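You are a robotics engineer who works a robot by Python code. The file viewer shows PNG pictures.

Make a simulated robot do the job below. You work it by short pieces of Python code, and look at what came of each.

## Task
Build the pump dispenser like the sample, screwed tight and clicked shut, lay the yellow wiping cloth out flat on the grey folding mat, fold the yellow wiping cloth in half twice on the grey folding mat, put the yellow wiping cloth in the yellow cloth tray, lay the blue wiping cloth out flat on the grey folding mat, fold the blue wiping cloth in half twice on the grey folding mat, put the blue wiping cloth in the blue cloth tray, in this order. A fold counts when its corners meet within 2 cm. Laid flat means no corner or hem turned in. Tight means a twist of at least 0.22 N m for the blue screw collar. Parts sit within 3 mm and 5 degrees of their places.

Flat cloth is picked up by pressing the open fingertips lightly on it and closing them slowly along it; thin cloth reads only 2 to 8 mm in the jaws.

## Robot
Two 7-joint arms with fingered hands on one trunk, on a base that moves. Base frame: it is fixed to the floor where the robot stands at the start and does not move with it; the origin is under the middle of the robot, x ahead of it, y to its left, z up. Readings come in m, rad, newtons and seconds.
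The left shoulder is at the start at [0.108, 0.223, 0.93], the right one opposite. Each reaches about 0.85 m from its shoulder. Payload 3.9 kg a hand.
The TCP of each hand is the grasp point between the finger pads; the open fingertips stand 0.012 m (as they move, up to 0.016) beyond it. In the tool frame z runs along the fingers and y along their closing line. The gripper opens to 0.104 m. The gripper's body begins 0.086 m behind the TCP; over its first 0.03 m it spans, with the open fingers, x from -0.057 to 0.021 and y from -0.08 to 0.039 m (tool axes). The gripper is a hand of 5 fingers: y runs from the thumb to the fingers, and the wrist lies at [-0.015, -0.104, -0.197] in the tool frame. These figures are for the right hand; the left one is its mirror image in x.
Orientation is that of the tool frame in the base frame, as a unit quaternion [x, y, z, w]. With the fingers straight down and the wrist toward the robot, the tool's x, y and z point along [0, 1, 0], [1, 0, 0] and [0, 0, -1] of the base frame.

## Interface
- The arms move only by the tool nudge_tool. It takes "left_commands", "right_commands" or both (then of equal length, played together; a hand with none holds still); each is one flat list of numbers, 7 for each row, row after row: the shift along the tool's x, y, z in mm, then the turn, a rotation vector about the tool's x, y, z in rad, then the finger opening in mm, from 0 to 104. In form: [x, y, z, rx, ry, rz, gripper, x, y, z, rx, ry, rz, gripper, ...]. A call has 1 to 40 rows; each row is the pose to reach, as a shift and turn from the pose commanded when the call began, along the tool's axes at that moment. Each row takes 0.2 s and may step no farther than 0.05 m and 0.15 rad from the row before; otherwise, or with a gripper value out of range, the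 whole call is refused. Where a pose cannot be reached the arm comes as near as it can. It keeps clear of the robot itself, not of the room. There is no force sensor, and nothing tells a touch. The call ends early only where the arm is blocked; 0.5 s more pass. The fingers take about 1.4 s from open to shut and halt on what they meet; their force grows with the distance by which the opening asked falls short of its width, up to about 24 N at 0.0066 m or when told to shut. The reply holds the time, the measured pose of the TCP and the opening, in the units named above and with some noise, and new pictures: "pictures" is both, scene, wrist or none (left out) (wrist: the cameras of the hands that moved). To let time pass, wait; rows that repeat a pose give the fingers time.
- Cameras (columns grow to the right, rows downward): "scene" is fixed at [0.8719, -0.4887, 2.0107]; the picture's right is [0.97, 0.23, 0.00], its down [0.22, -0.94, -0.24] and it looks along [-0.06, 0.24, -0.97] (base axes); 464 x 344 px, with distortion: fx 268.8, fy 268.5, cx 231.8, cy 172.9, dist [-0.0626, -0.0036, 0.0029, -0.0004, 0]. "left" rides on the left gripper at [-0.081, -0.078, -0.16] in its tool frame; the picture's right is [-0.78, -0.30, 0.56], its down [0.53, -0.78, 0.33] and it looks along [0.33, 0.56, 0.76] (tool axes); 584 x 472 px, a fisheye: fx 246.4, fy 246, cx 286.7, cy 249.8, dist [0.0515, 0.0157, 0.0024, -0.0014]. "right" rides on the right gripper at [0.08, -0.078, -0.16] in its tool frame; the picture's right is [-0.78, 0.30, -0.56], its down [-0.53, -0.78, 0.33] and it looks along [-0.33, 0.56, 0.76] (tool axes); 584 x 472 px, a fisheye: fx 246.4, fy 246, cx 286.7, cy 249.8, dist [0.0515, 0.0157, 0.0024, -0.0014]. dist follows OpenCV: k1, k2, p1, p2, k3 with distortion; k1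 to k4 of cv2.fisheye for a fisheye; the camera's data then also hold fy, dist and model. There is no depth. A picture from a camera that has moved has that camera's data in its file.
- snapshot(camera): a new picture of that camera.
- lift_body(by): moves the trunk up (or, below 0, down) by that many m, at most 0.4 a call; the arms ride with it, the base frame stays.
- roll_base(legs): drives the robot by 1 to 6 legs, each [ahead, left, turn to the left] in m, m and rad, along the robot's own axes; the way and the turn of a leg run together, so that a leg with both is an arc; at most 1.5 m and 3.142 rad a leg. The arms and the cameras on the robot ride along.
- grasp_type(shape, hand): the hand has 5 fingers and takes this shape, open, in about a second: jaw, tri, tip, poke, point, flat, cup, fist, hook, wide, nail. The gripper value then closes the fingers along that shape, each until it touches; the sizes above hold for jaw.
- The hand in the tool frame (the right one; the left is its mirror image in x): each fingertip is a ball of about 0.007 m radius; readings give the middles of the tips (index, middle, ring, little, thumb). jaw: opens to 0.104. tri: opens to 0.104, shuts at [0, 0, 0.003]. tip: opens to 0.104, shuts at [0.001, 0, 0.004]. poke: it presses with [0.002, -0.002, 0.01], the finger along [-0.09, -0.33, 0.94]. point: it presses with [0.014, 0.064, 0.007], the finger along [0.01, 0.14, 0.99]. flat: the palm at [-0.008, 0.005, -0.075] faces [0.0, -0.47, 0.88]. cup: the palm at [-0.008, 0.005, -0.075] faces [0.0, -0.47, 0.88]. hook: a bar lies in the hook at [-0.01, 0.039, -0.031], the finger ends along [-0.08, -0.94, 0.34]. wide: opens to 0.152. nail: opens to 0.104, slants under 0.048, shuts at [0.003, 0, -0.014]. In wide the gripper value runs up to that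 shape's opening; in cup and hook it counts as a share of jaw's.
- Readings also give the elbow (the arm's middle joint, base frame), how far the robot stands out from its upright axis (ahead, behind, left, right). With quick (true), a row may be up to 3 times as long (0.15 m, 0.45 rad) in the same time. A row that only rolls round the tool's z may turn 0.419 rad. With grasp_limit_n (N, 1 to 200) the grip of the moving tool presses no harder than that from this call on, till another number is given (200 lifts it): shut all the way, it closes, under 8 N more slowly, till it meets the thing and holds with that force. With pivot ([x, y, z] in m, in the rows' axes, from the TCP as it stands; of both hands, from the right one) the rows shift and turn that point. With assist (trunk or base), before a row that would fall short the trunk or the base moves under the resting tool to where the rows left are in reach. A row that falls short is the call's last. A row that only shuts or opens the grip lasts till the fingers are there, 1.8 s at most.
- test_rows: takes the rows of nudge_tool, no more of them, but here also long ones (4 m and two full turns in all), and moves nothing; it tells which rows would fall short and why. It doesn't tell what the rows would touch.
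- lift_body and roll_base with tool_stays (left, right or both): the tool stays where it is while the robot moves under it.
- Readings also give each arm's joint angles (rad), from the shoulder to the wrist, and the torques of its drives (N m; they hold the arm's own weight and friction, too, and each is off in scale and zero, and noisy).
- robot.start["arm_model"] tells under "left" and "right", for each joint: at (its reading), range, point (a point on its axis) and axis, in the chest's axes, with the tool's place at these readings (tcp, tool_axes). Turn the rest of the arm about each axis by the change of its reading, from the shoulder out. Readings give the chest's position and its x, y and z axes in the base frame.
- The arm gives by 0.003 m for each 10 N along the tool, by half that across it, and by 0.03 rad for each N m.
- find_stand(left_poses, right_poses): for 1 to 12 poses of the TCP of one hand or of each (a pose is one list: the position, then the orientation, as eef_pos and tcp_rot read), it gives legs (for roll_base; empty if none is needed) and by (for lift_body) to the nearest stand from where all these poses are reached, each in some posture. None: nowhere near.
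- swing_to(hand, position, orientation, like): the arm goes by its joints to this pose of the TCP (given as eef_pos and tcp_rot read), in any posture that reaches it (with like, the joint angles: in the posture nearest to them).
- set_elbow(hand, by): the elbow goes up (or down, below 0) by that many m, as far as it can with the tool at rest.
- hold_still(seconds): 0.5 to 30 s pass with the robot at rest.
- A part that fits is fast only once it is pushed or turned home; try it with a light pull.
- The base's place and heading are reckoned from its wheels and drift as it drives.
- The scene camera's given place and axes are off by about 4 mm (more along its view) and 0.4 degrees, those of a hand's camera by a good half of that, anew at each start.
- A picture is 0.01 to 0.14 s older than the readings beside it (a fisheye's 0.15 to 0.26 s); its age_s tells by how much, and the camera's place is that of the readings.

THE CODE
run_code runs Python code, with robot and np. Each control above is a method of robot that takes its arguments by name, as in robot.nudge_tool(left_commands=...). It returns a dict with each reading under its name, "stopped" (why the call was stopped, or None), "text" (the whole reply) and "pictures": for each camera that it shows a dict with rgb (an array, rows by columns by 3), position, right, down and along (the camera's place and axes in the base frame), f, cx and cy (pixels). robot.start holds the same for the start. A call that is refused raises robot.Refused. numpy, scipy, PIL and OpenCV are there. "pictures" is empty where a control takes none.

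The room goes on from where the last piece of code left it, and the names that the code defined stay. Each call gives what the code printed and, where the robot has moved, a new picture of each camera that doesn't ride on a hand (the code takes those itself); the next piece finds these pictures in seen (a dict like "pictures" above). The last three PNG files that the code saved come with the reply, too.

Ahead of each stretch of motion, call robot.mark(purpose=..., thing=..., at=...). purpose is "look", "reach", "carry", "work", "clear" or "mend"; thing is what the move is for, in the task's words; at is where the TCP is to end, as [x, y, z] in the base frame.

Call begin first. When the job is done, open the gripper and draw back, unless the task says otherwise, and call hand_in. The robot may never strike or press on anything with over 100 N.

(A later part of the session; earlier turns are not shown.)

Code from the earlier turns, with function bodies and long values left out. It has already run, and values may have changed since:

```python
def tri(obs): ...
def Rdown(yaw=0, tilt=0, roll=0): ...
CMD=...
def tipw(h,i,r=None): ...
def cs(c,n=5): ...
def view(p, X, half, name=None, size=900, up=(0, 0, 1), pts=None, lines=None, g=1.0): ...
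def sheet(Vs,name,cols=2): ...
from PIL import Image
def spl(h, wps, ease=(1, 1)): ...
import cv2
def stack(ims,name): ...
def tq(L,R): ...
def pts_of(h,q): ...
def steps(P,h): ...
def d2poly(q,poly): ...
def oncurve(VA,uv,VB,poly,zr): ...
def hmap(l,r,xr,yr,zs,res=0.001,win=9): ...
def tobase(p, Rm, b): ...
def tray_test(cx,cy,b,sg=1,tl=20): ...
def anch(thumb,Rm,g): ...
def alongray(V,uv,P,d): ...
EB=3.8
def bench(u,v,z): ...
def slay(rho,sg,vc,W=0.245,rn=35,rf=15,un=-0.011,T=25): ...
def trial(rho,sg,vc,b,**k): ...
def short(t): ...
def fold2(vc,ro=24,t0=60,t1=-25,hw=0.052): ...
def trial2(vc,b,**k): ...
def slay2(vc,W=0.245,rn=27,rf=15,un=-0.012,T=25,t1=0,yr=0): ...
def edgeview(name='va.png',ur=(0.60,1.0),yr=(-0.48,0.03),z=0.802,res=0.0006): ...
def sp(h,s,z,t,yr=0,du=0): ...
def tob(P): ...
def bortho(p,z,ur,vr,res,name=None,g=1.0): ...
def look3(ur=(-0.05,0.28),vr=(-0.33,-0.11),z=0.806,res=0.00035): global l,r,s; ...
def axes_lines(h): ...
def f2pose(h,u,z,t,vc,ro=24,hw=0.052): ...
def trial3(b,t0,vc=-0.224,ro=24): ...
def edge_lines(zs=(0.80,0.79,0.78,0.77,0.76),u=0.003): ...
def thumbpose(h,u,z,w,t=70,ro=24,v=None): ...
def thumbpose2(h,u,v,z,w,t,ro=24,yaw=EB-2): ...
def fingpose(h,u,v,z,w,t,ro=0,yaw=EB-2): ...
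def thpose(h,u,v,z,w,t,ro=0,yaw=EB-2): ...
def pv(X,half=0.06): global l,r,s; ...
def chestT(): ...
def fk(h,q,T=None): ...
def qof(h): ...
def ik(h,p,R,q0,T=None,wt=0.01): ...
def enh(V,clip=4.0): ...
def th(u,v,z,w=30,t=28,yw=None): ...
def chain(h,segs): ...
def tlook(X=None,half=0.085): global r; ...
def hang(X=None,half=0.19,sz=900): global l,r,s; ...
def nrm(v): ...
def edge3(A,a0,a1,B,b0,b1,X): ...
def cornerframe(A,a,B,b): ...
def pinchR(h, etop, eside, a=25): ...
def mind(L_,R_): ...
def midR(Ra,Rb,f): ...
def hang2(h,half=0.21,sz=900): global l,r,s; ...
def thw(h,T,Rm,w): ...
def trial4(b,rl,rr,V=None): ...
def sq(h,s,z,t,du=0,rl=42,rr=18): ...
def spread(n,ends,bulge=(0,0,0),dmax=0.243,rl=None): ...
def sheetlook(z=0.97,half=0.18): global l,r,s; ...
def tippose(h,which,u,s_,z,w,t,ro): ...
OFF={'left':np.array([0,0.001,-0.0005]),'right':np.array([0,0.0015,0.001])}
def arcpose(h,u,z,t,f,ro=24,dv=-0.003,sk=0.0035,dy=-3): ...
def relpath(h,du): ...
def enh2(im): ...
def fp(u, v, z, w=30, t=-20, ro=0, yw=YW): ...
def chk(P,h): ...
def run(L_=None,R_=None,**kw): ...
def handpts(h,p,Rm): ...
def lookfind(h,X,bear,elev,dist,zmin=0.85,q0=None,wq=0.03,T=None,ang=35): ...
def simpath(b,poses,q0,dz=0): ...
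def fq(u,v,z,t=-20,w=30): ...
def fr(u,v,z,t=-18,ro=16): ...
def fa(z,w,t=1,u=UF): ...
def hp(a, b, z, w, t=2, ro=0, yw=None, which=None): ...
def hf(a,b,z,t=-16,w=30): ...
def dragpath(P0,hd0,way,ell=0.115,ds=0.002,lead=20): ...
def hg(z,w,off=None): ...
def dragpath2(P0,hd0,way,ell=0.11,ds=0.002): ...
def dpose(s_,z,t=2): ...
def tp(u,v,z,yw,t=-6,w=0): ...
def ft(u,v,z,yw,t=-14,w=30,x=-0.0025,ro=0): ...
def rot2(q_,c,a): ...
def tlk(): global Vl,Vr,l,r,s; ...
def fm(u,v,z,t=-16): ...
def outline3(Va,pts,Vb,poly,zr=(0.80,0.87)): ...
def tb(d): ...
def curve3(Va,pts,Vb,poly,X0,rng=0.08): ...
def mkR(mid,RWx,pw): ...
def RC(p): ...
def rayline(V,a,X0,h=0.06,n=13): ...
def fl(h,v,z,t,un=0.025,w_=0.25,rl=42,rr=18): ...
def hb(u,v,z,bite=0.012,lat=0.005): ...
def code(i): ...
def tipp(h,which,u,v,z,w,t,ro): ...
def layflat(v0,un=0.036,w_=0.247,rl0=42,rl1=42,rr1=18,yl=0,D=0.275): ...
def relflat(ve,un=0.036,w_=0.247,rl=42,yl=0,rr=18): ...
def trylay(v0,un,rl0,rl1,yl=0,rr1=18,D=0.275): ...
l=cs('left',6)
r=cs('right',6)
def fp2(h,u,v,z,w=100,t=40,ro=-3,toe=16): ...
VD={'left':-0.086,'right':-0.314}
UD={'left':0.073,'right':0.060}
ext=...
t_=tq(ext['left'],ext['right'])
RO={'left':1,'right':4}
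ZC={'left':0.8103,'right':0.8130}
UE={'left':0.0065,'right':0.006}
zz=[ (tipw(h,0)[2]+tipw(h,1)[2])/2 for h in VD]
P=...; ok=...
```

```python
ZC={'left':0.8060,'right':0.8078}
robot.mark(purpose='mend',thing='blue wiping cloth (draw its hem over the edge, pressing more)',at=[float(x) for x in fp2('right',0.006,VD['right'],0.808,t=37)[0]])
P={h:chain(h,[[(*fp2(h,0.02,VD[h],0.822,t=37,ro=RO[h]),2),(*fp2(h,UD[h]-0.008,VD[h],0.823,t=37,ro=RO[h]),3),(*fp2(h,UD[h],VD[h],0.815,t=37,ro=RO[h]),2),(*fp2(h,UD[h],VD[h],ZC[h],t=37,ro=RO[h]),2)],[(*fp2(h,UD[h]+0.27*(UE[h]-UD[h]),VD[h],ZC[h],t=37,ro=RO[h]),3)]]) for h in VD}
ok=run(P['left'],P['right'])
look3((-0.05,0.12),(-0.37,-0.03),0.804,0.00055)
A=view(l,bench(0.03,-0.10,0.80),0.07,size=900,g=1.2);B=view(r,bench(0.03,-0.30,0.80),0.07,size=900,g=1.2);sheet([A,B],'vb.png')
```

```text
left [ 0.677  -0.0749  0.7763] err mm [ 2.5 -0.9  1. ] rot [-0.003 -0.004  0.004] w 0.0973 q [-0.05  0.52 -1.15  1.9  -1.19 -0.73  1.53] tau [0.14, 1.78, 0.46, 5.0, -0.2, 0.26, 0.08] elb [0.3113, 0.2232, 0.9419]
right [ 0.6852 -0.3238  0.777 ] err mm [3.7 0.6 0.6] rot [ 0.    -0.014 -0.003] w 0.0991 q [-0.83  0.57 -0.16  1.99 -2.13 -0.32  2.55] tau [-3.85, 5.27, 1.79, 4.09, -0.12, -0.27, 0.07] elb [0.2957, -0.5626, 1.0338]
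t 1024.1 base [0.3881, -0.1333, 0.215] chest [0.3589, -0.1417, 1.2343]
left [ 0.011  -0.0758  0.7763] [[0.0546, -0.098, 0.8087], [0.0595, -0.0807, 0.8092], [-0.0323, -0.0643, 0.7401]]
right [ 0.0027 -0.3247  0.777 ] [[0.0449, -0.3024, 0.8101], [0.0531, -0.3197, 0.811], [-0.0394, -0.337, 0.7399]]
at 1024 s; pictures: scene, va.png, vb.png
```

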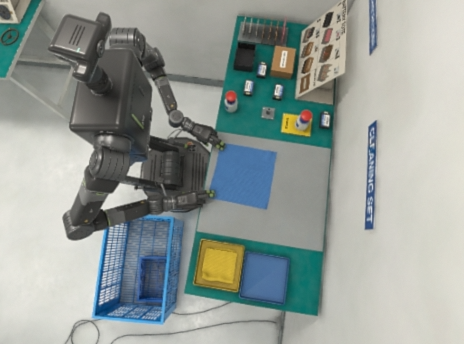

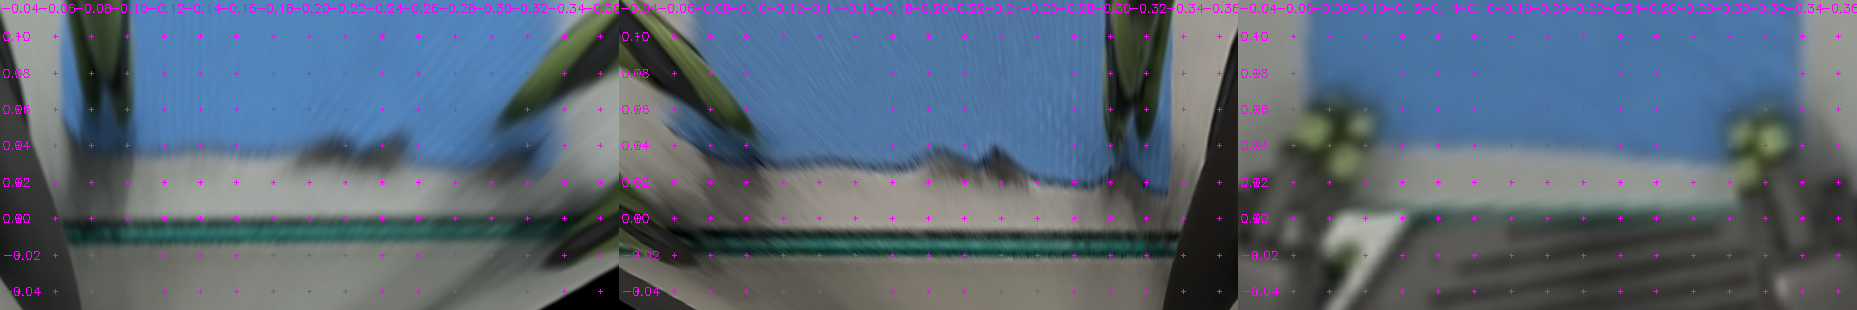

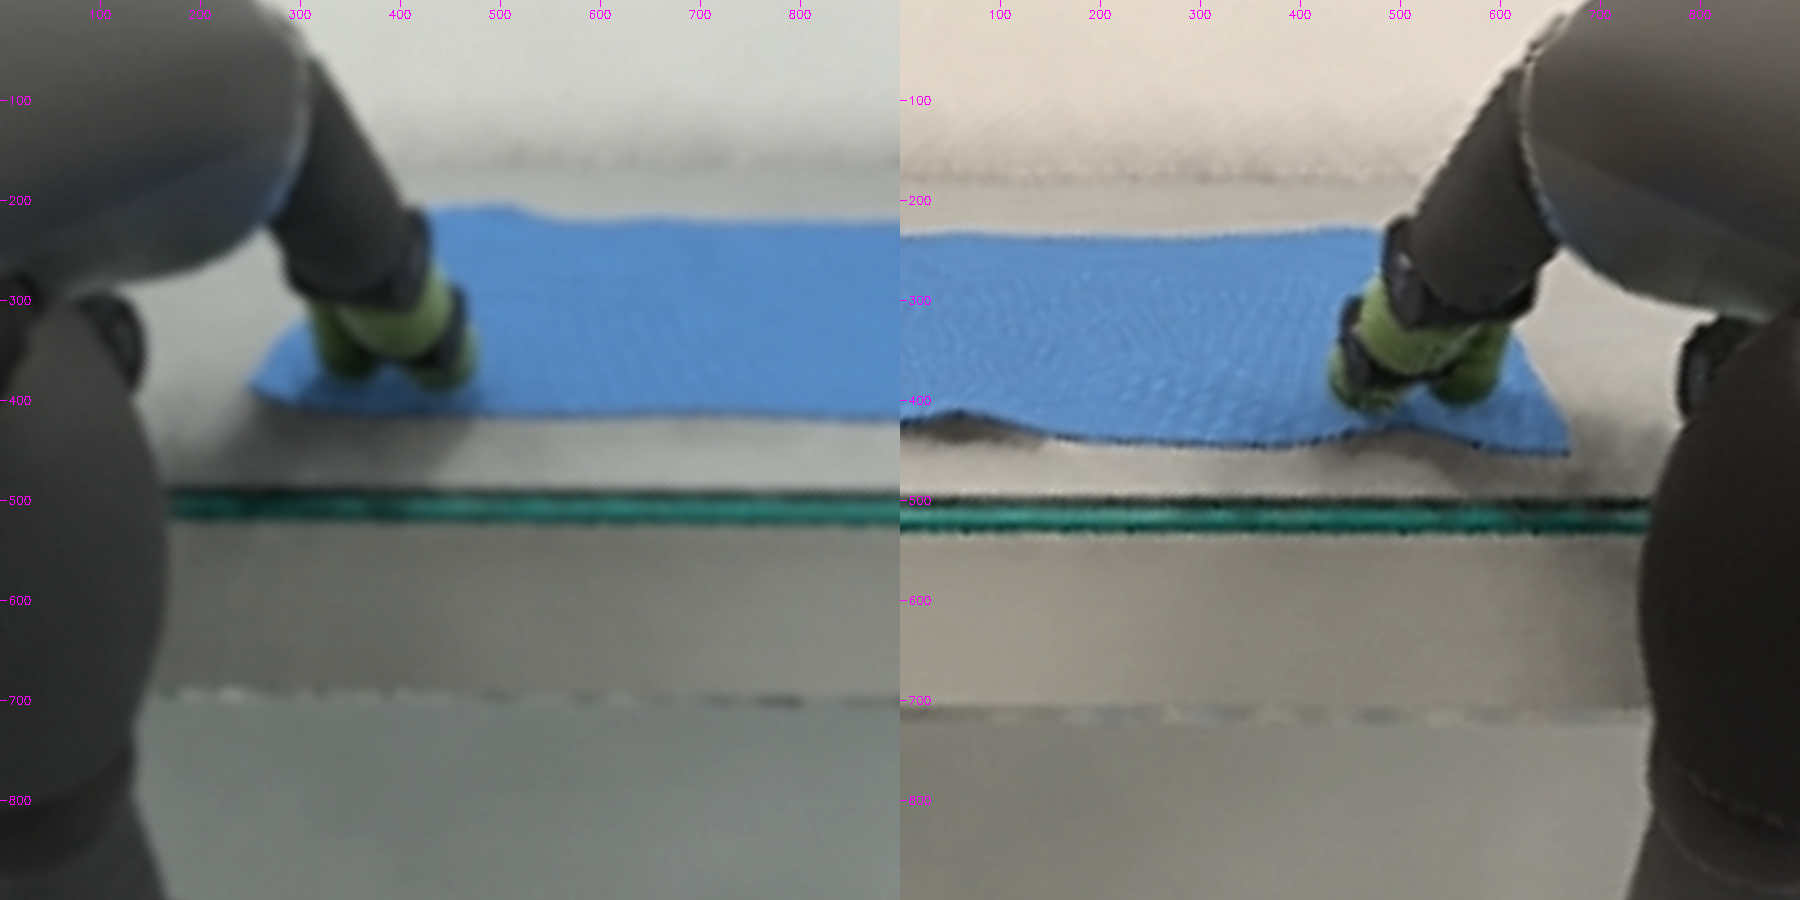

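```python
l0,r0,s0=cs('left',3),cs('right',3),cs('scene',8)
ZC={'left':0.8015,'right':0.8030}
UN_={h:UD[h]+0.27*(UE[h]-UD[h]) for h in VD}
P={h:chain(h,[[(*fp2(h,UN_[h]+0.002,VD[h],ZC[h],t=37,ro=RO[h]),2)],[(*fp2(h,UN_[h]-0.009,VD[h],ZC[h],t=37,ro=RO[h]),6)]]) for h in VD}
ok=run(P['left'],P['right'],grasp_limit_n=16)
l=cs('left',3);r=cs('right',3);s=cs('scene',8)
for h in P: print(h,[np.round(tob(tipw(h,i)),4).tolist() for i in (0,1)])
Image.fromarray(np.hstack([bortho(p,0.804,(-0.02,0.34),(-0.37,-0.03),0.0004) for p in (s0,s)])).save('va.png')
A=view(l,bench(0.03,-0.10,0.80),0.07,size=900,g=1.2);B=view(r,bench(0.03,-0.30,0.80),0.07,size=900,g=1.2);sheet([A,B],'vb.png')
```

```text
left [ 0.6688 -0.0748  0.7746] err mm [ 3.3 -0.2  3.8] rot [-0.009 -0.017  0.004] w 0.0985 q [-0.07  0.52 -1.15  1.9  -1.25 -0.73  1.58] tau [-3.35, 3.81, -2.28, 2.2, 0.9, 0.5, 0.02] elb [0.3029, 0.2274, 0.9386]
right [ 0.68   -0.3255  0.7745] err mm [ 7.5 -0.6  2.9] rot [ 0.004 -0.028 -0.007] w 0.0975 q [-0.84  0.59 -0.18  1.98 -2.14 -0.38  2.56] tau [-8.14, 4.92, -0.63, 1.09, 0.08, 1.66, -0.08] elb [0.2981, -0.5678, 1.0382]
t 1026.3 base [0.3882, -0.1332, 0.215] chest [0.3594, -0.1415, 1.2345]
left [[0.047, -0.0972, 0.8082], [0.0528, -0.0803, 0.8082]]
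right [[0.0393, -0.3047, 0.8086], [0.0469, -0.3213, 0.8076]]
at 1026 s; pictures: scene, va.png, vb.png
```

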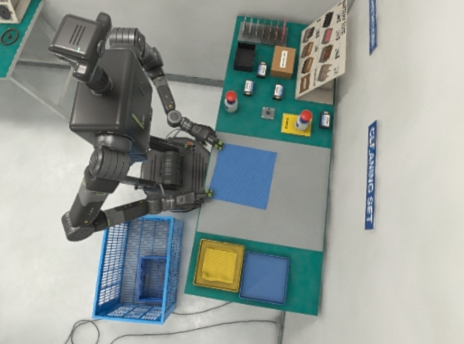

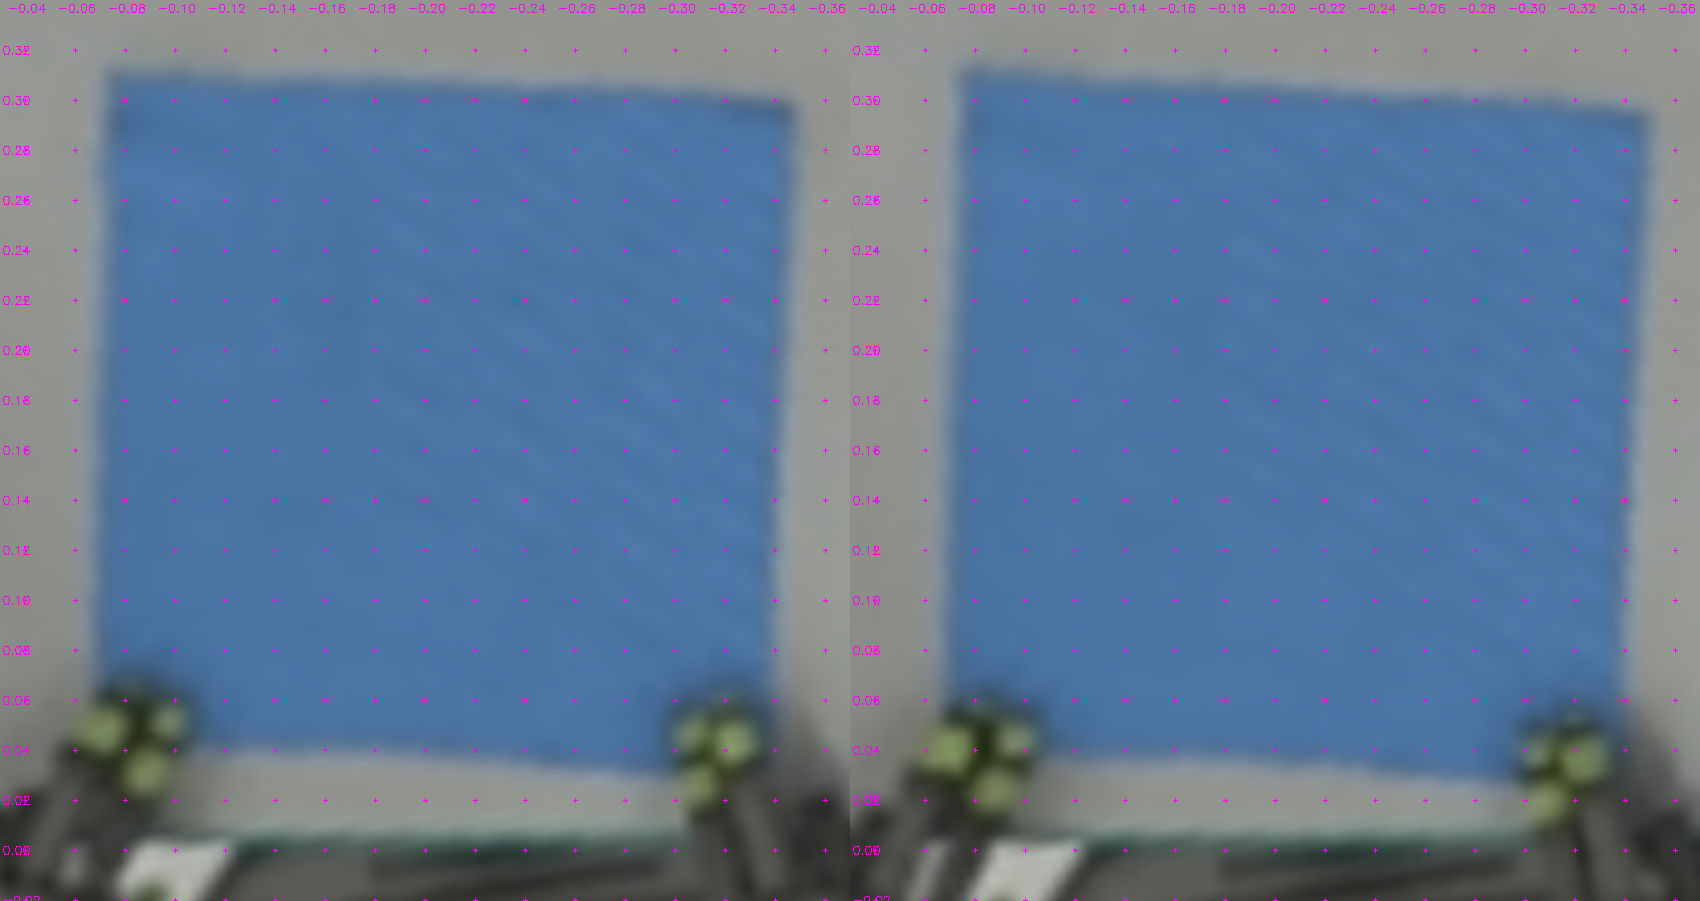

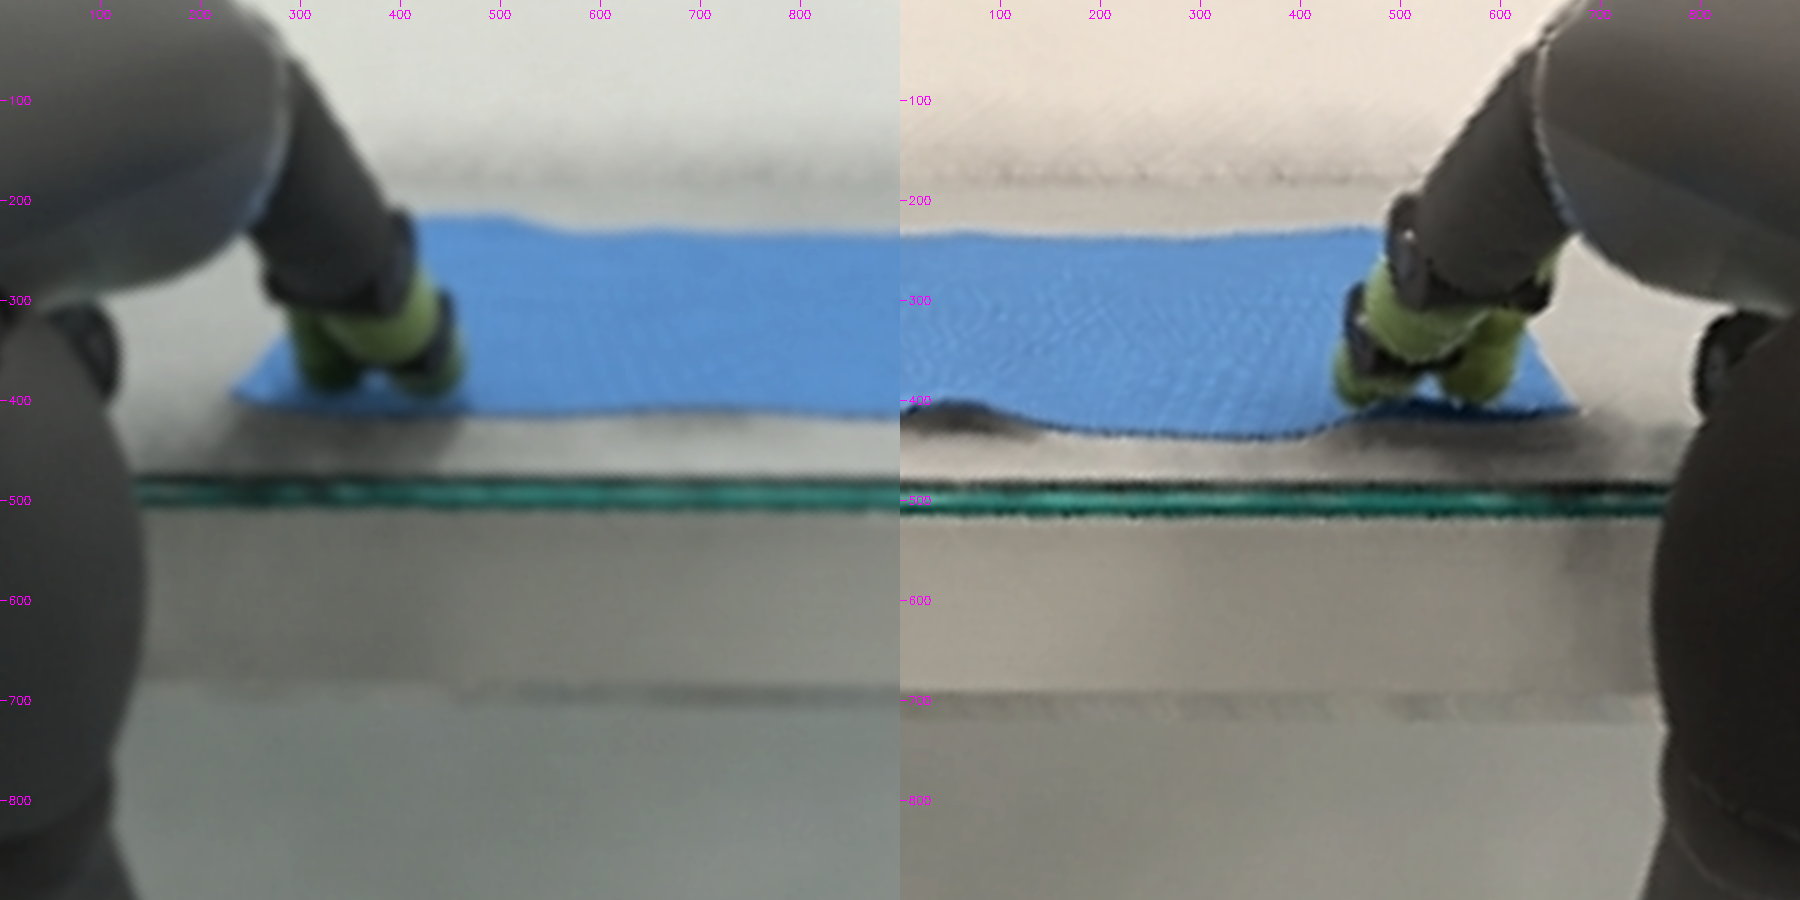

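```python
s0=s
P={h:spl(h,[(*fp2(h,UN_[h]-0.025,VD[h],ZC[h]+0.0005,t=37,ro=RO[h]),10)],ease=(0,0)) for h in VD}
ok=run(P['left'],P['right'])
l=cs('left',3);r=cs('right',3);s=cs('scene',8)
for h in P: print(h,[np.round(tob(tipw(h,i)),4).tolist() for i in (0,1)])
Image.fromarray(np.hstack([bortho(p,0.804,(-0.02,0.34),(-0.37,-0.03),0.0004) for p in (s0,s)])).save('va.png')
A=view(l,bench(0.02,-0.10,0.80),0.07,size=900,g=1.2);B=view(r,bench(0.02,-0.30,0.80),0.07,size=900,g=1.2);sheet([A,B],'vb.png')
```

```text
left [ 0.654  -0.0759  0.7763] err mm [ 4.4 -0.3  5. ] rot [-0.01  -0.021  0.01 ] w 0.0962 q [-0.09  0.54 -1.18  1.91 -1.29 -0.76  1.6 ] tau [-4.72, 4.55, -2.87, 2.06, 1.05, 0.71, -0.04] elb [0.2965, 0.2284, 0.9442]
right [ 0.6671 -0.326   0.7764] err mm [10.6  0.   4.3] rot [ 0.007 -0.035 -0.008] w 0.096 q [-0.88  0.59 -0.19  1.98 -2.19 -0.42  2.6 ] tau [-10.39, 4.89, -1.13, -1.12, 0.26, 2.34, -0.12] elb [0.2887, -0.5688, 1.0465]
t 1028.8 base [0.3881, -0.1332, 0.215] chest [0.3588, -0.1413, 1.2346]
left [[0.0311, -0.0954, 0.8098], [0.0359, -0.0793, 0.8087]]
right [[0.0258, -0.3041, 0.8084], [0.0314, -0.3215, 0.8083]]
at 1029 s; pictures: scene, va.png, vb.png
```

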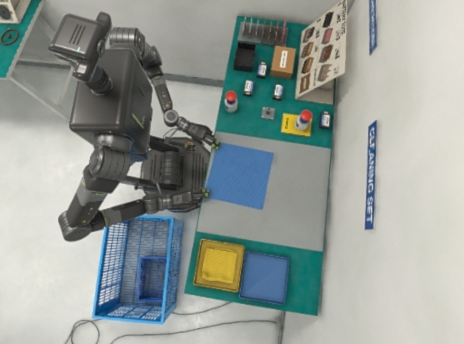

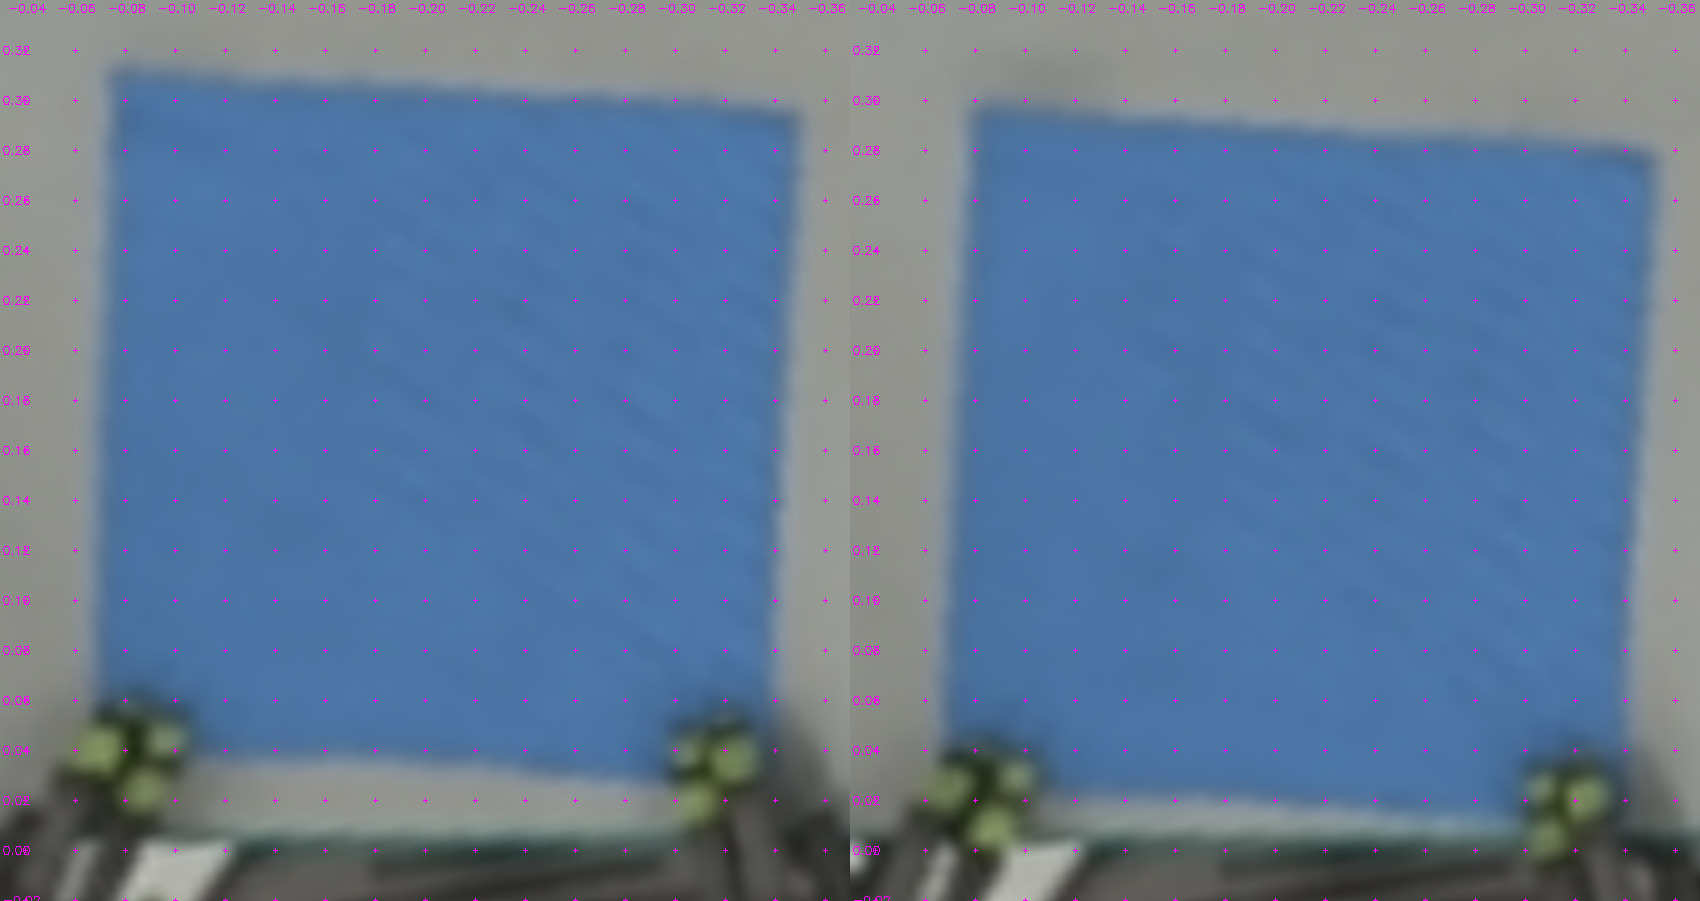

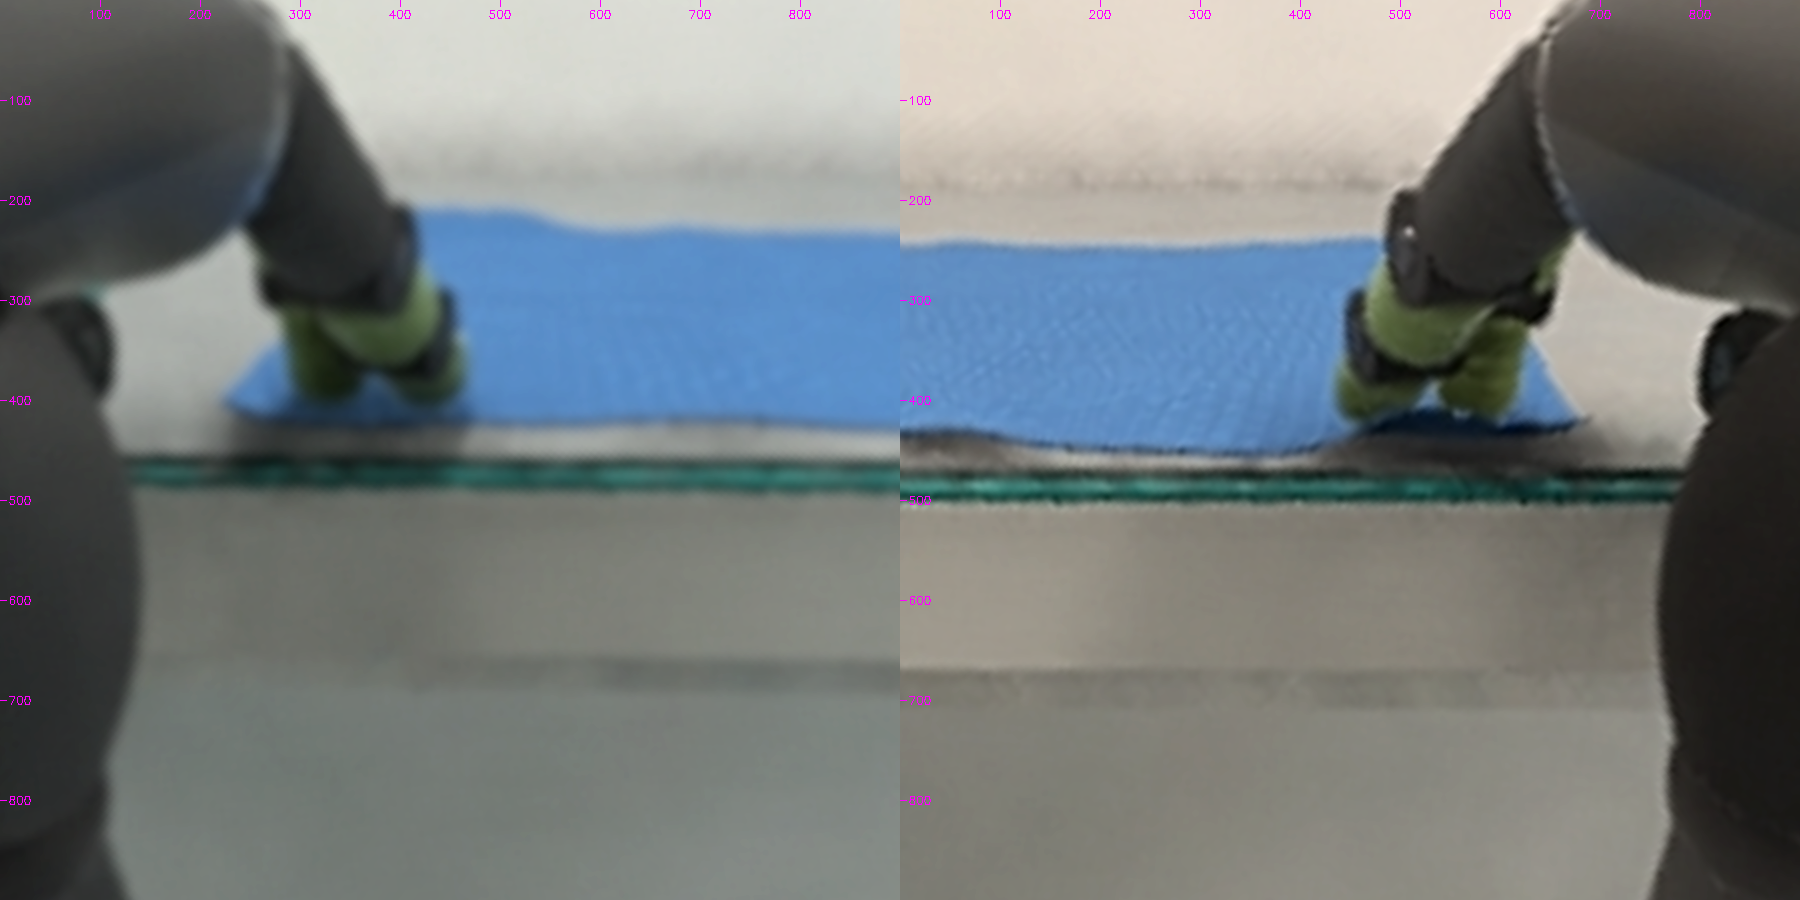

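```python
s0=s
ZC={'left':0.8022,'right':0.8040};US={'left':0.057,'right':0.043};UE={'left':0.0045,'right':0.001}
robot.mark(purpose='work',thing='blue wiping cloth (draw its hem over the edge)',at=[float(x) for x in fp2('right',0.001,VD['right'],0.804,t=37)[0]])
U0={'left':0.0335,'right':0.026}
P={h:chain(h,[[(*fp2(h,U0[h],VD[h],0.818,t=37,ro=RO[h]),2),(*fp2(h,US[h]-0.003,VD[h],0.819,t=37,ro=RO[h]),2),(*fp2(h,US[h]+0.002,VD[h],ZC[h],t=37,ro=RO[h]),3)]]) for h in VD}
for h in P:
    P[h]+=[list(fp2(h,u,VD[h],ZC[h],t=37,ro=RO[h])) for u in US[h]+0.002+(UE[h]-US[h]-0.002)*np.r_[0.02,0.05,np.linspace(0.09,1,20)]]
ok=run(P['left'],P['right'])
l=cs('left',3);r=cs('right',3);s=cs('scene',8)
for h in P: print(h,[np.round(tob(tipw(h,i)),4).tolist() for i in (0,1)])
Image.fromarray(np.hstack([bortho(p,0.804,(-0.05,0.31),(-0.37,-0.03),0.0004) for p in (s0,s)])).save('va.png')
A=view(l,bench(-0.01,-0.10,0.795),0.07,size=900,g=1.2);B=view(r,bench(-0.01,-0.30,0.795),0.07,size=900,g=1.2);sheet([A,B],'vb.png')
```

```text
left [ 0.6277 -0.0773  0.7761] err mm [3.6 0.  4.6] rot [-0.006 -0.014  0.005] w 0.0964 q [-0.15  0.56 -1.19  1.94 -1.35 -0.78  1.61] tau [-3.46, 4.34, -1.92, 3.52, 0.67, 0.5, -0.01] elb [0.2821, 0.2296, 0.9508]
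right [ 0.6449 -0.3279  0.7762] err mm [ 7.8 -0.6  3.6] rot [ 0.008 -0.03  -0.007] w 0.0947 q [-0.93  0.6  -0.21  1.99 -2.2  -0.47  2.59] tau [-9.36, 4.92, -1.31, -0.84, 0.14, 2.0, -0.07] elb [0.2843, -0.5721, 1.0545]
t 1035.1 base [0.3881, -0.1332, 0.215] chest [0.3595, -0.1408, 1.2335]
left [[0.0049, -0.0965, 0.81], [0.0108, -0.0794, 0.8097]]
right [[0.0037, -0.3058, 0.8086], [0.0099, -0.3217, 0.809]]
at 1036 s; pictures: scene, va.png, vb.png
```

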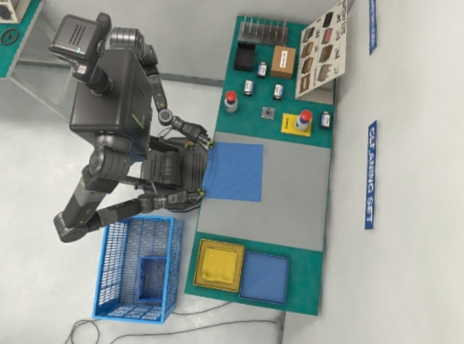

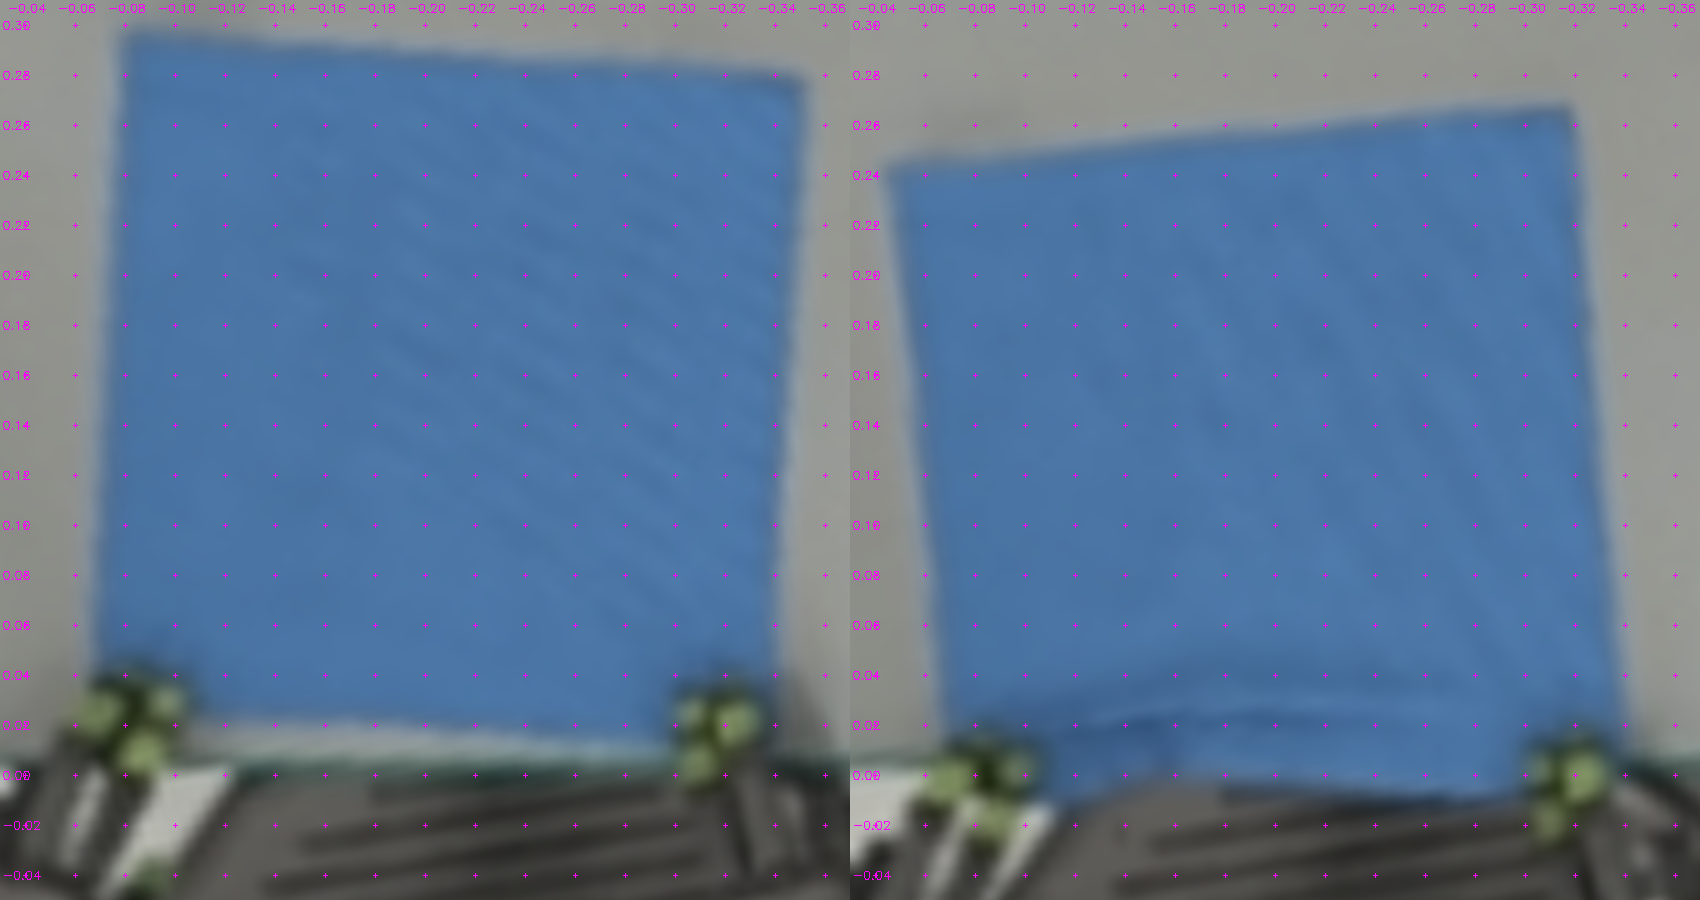

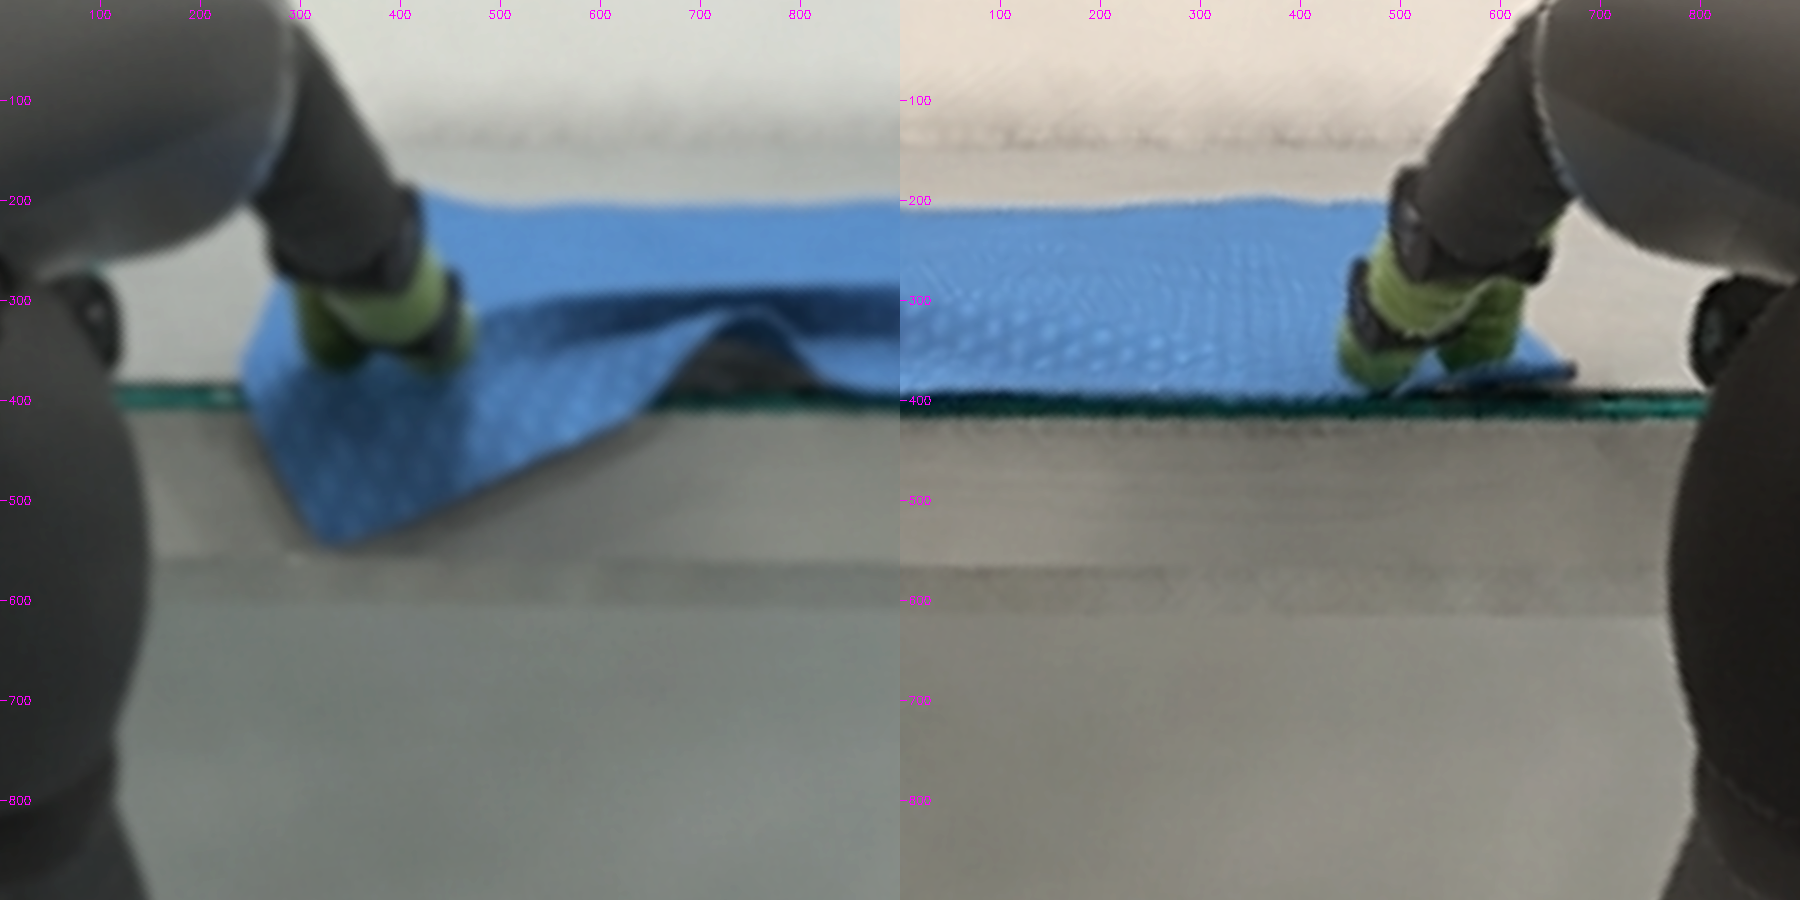

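```python
l=cs('left',6);r=cs('right',6);s=cs('scene',10)
A=view(l,bench(-0.0,-0.20,0.80),0.16,size=900,g=1.2);B=view(r,bench(-0.0,-0.20,0.80),0.16,size=900,g=1.2);sheet([A,B],'va.png')
A2=view(l,bench(-0.0,-0.32,0.80),0.045,size=900,g=1.3);B2=view(r,bench(-0.0,-0.32,0.80),0.04,size=900,g=1.3);sheet([A2,B2],'vb.png')
print(tob(l['position']),tob(r['position']))
```

```text
[-0.2127 -0.1064  0.8557] [-0.2175 -0.3018  0.8556]
at 1036 s; pictures: va.png, vb.png
```

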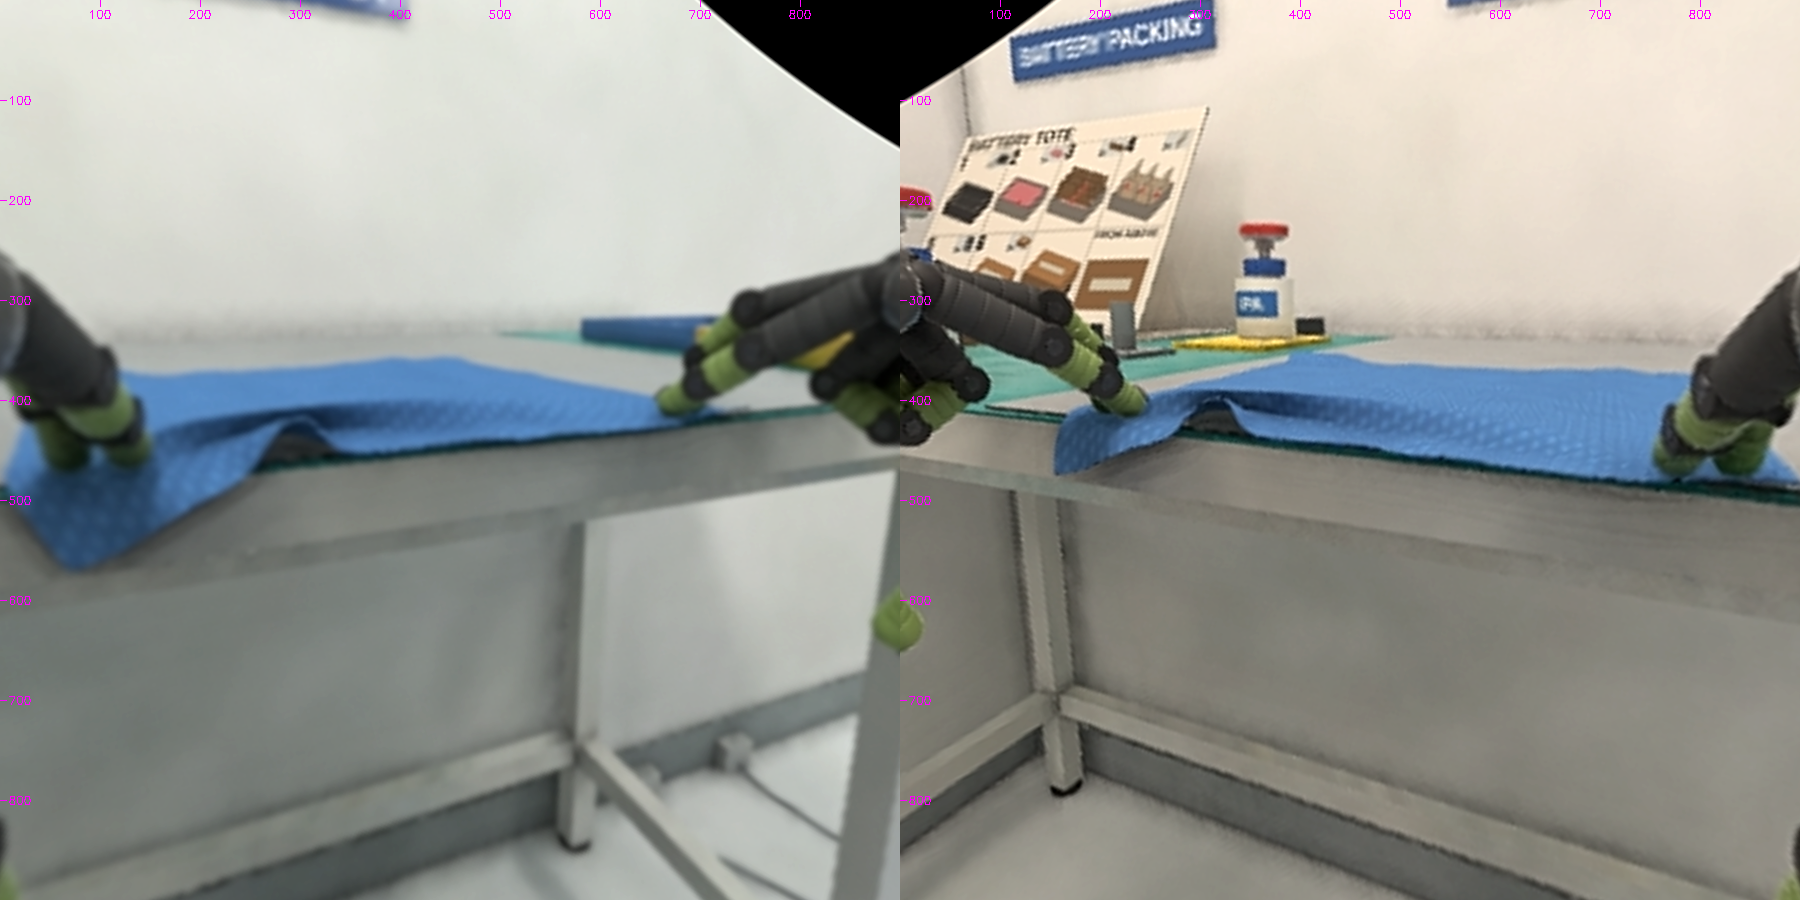

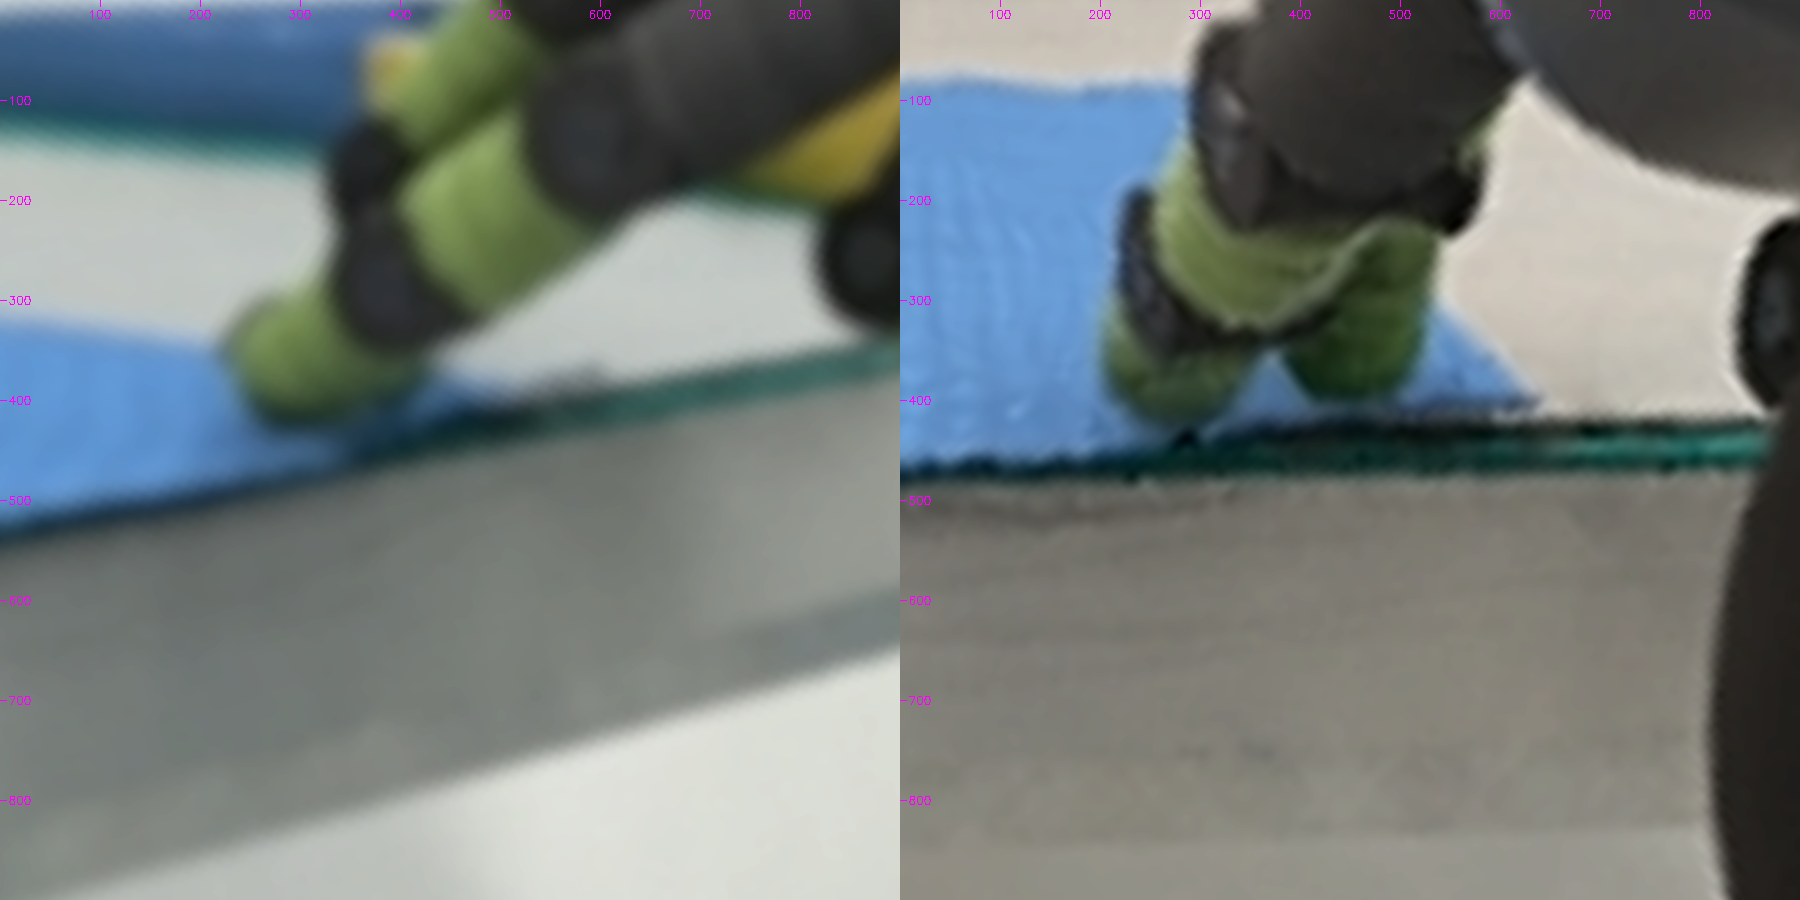

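```python
A3=view(l,bench(-0.01,-0.095,0.79),0.045,size=900,g=1.3);B3=view(r,bench(-0.01,-0.095,0.79),0.05,size=900,g=1.3);sheet([A3,B3],'va.png')
for nm,a,b in (('tip',(75,570),(157,473)),('arch',(295,425),(320,402)),('hem x edge',(255,470),(280,437))):
    X,e=tri([(A,a),(B,b)]);print(nm,tob(X).round(4),np.round(e,1).tolist())
```

```text
tip [-0.0249 -0.0827  0.7845] [[0.1, 0.8], [0.1, -0.5]]
arch [-0.0011 -0.1457  0.8137] [[-0.0, -0.1], [-0.0, 0.1]]
hem x edge [-0.0082 -0.1316  0.8011] [[0.3, 3.2], [0.3, -2.5]]
at 1036 s; pictures: va.png
```

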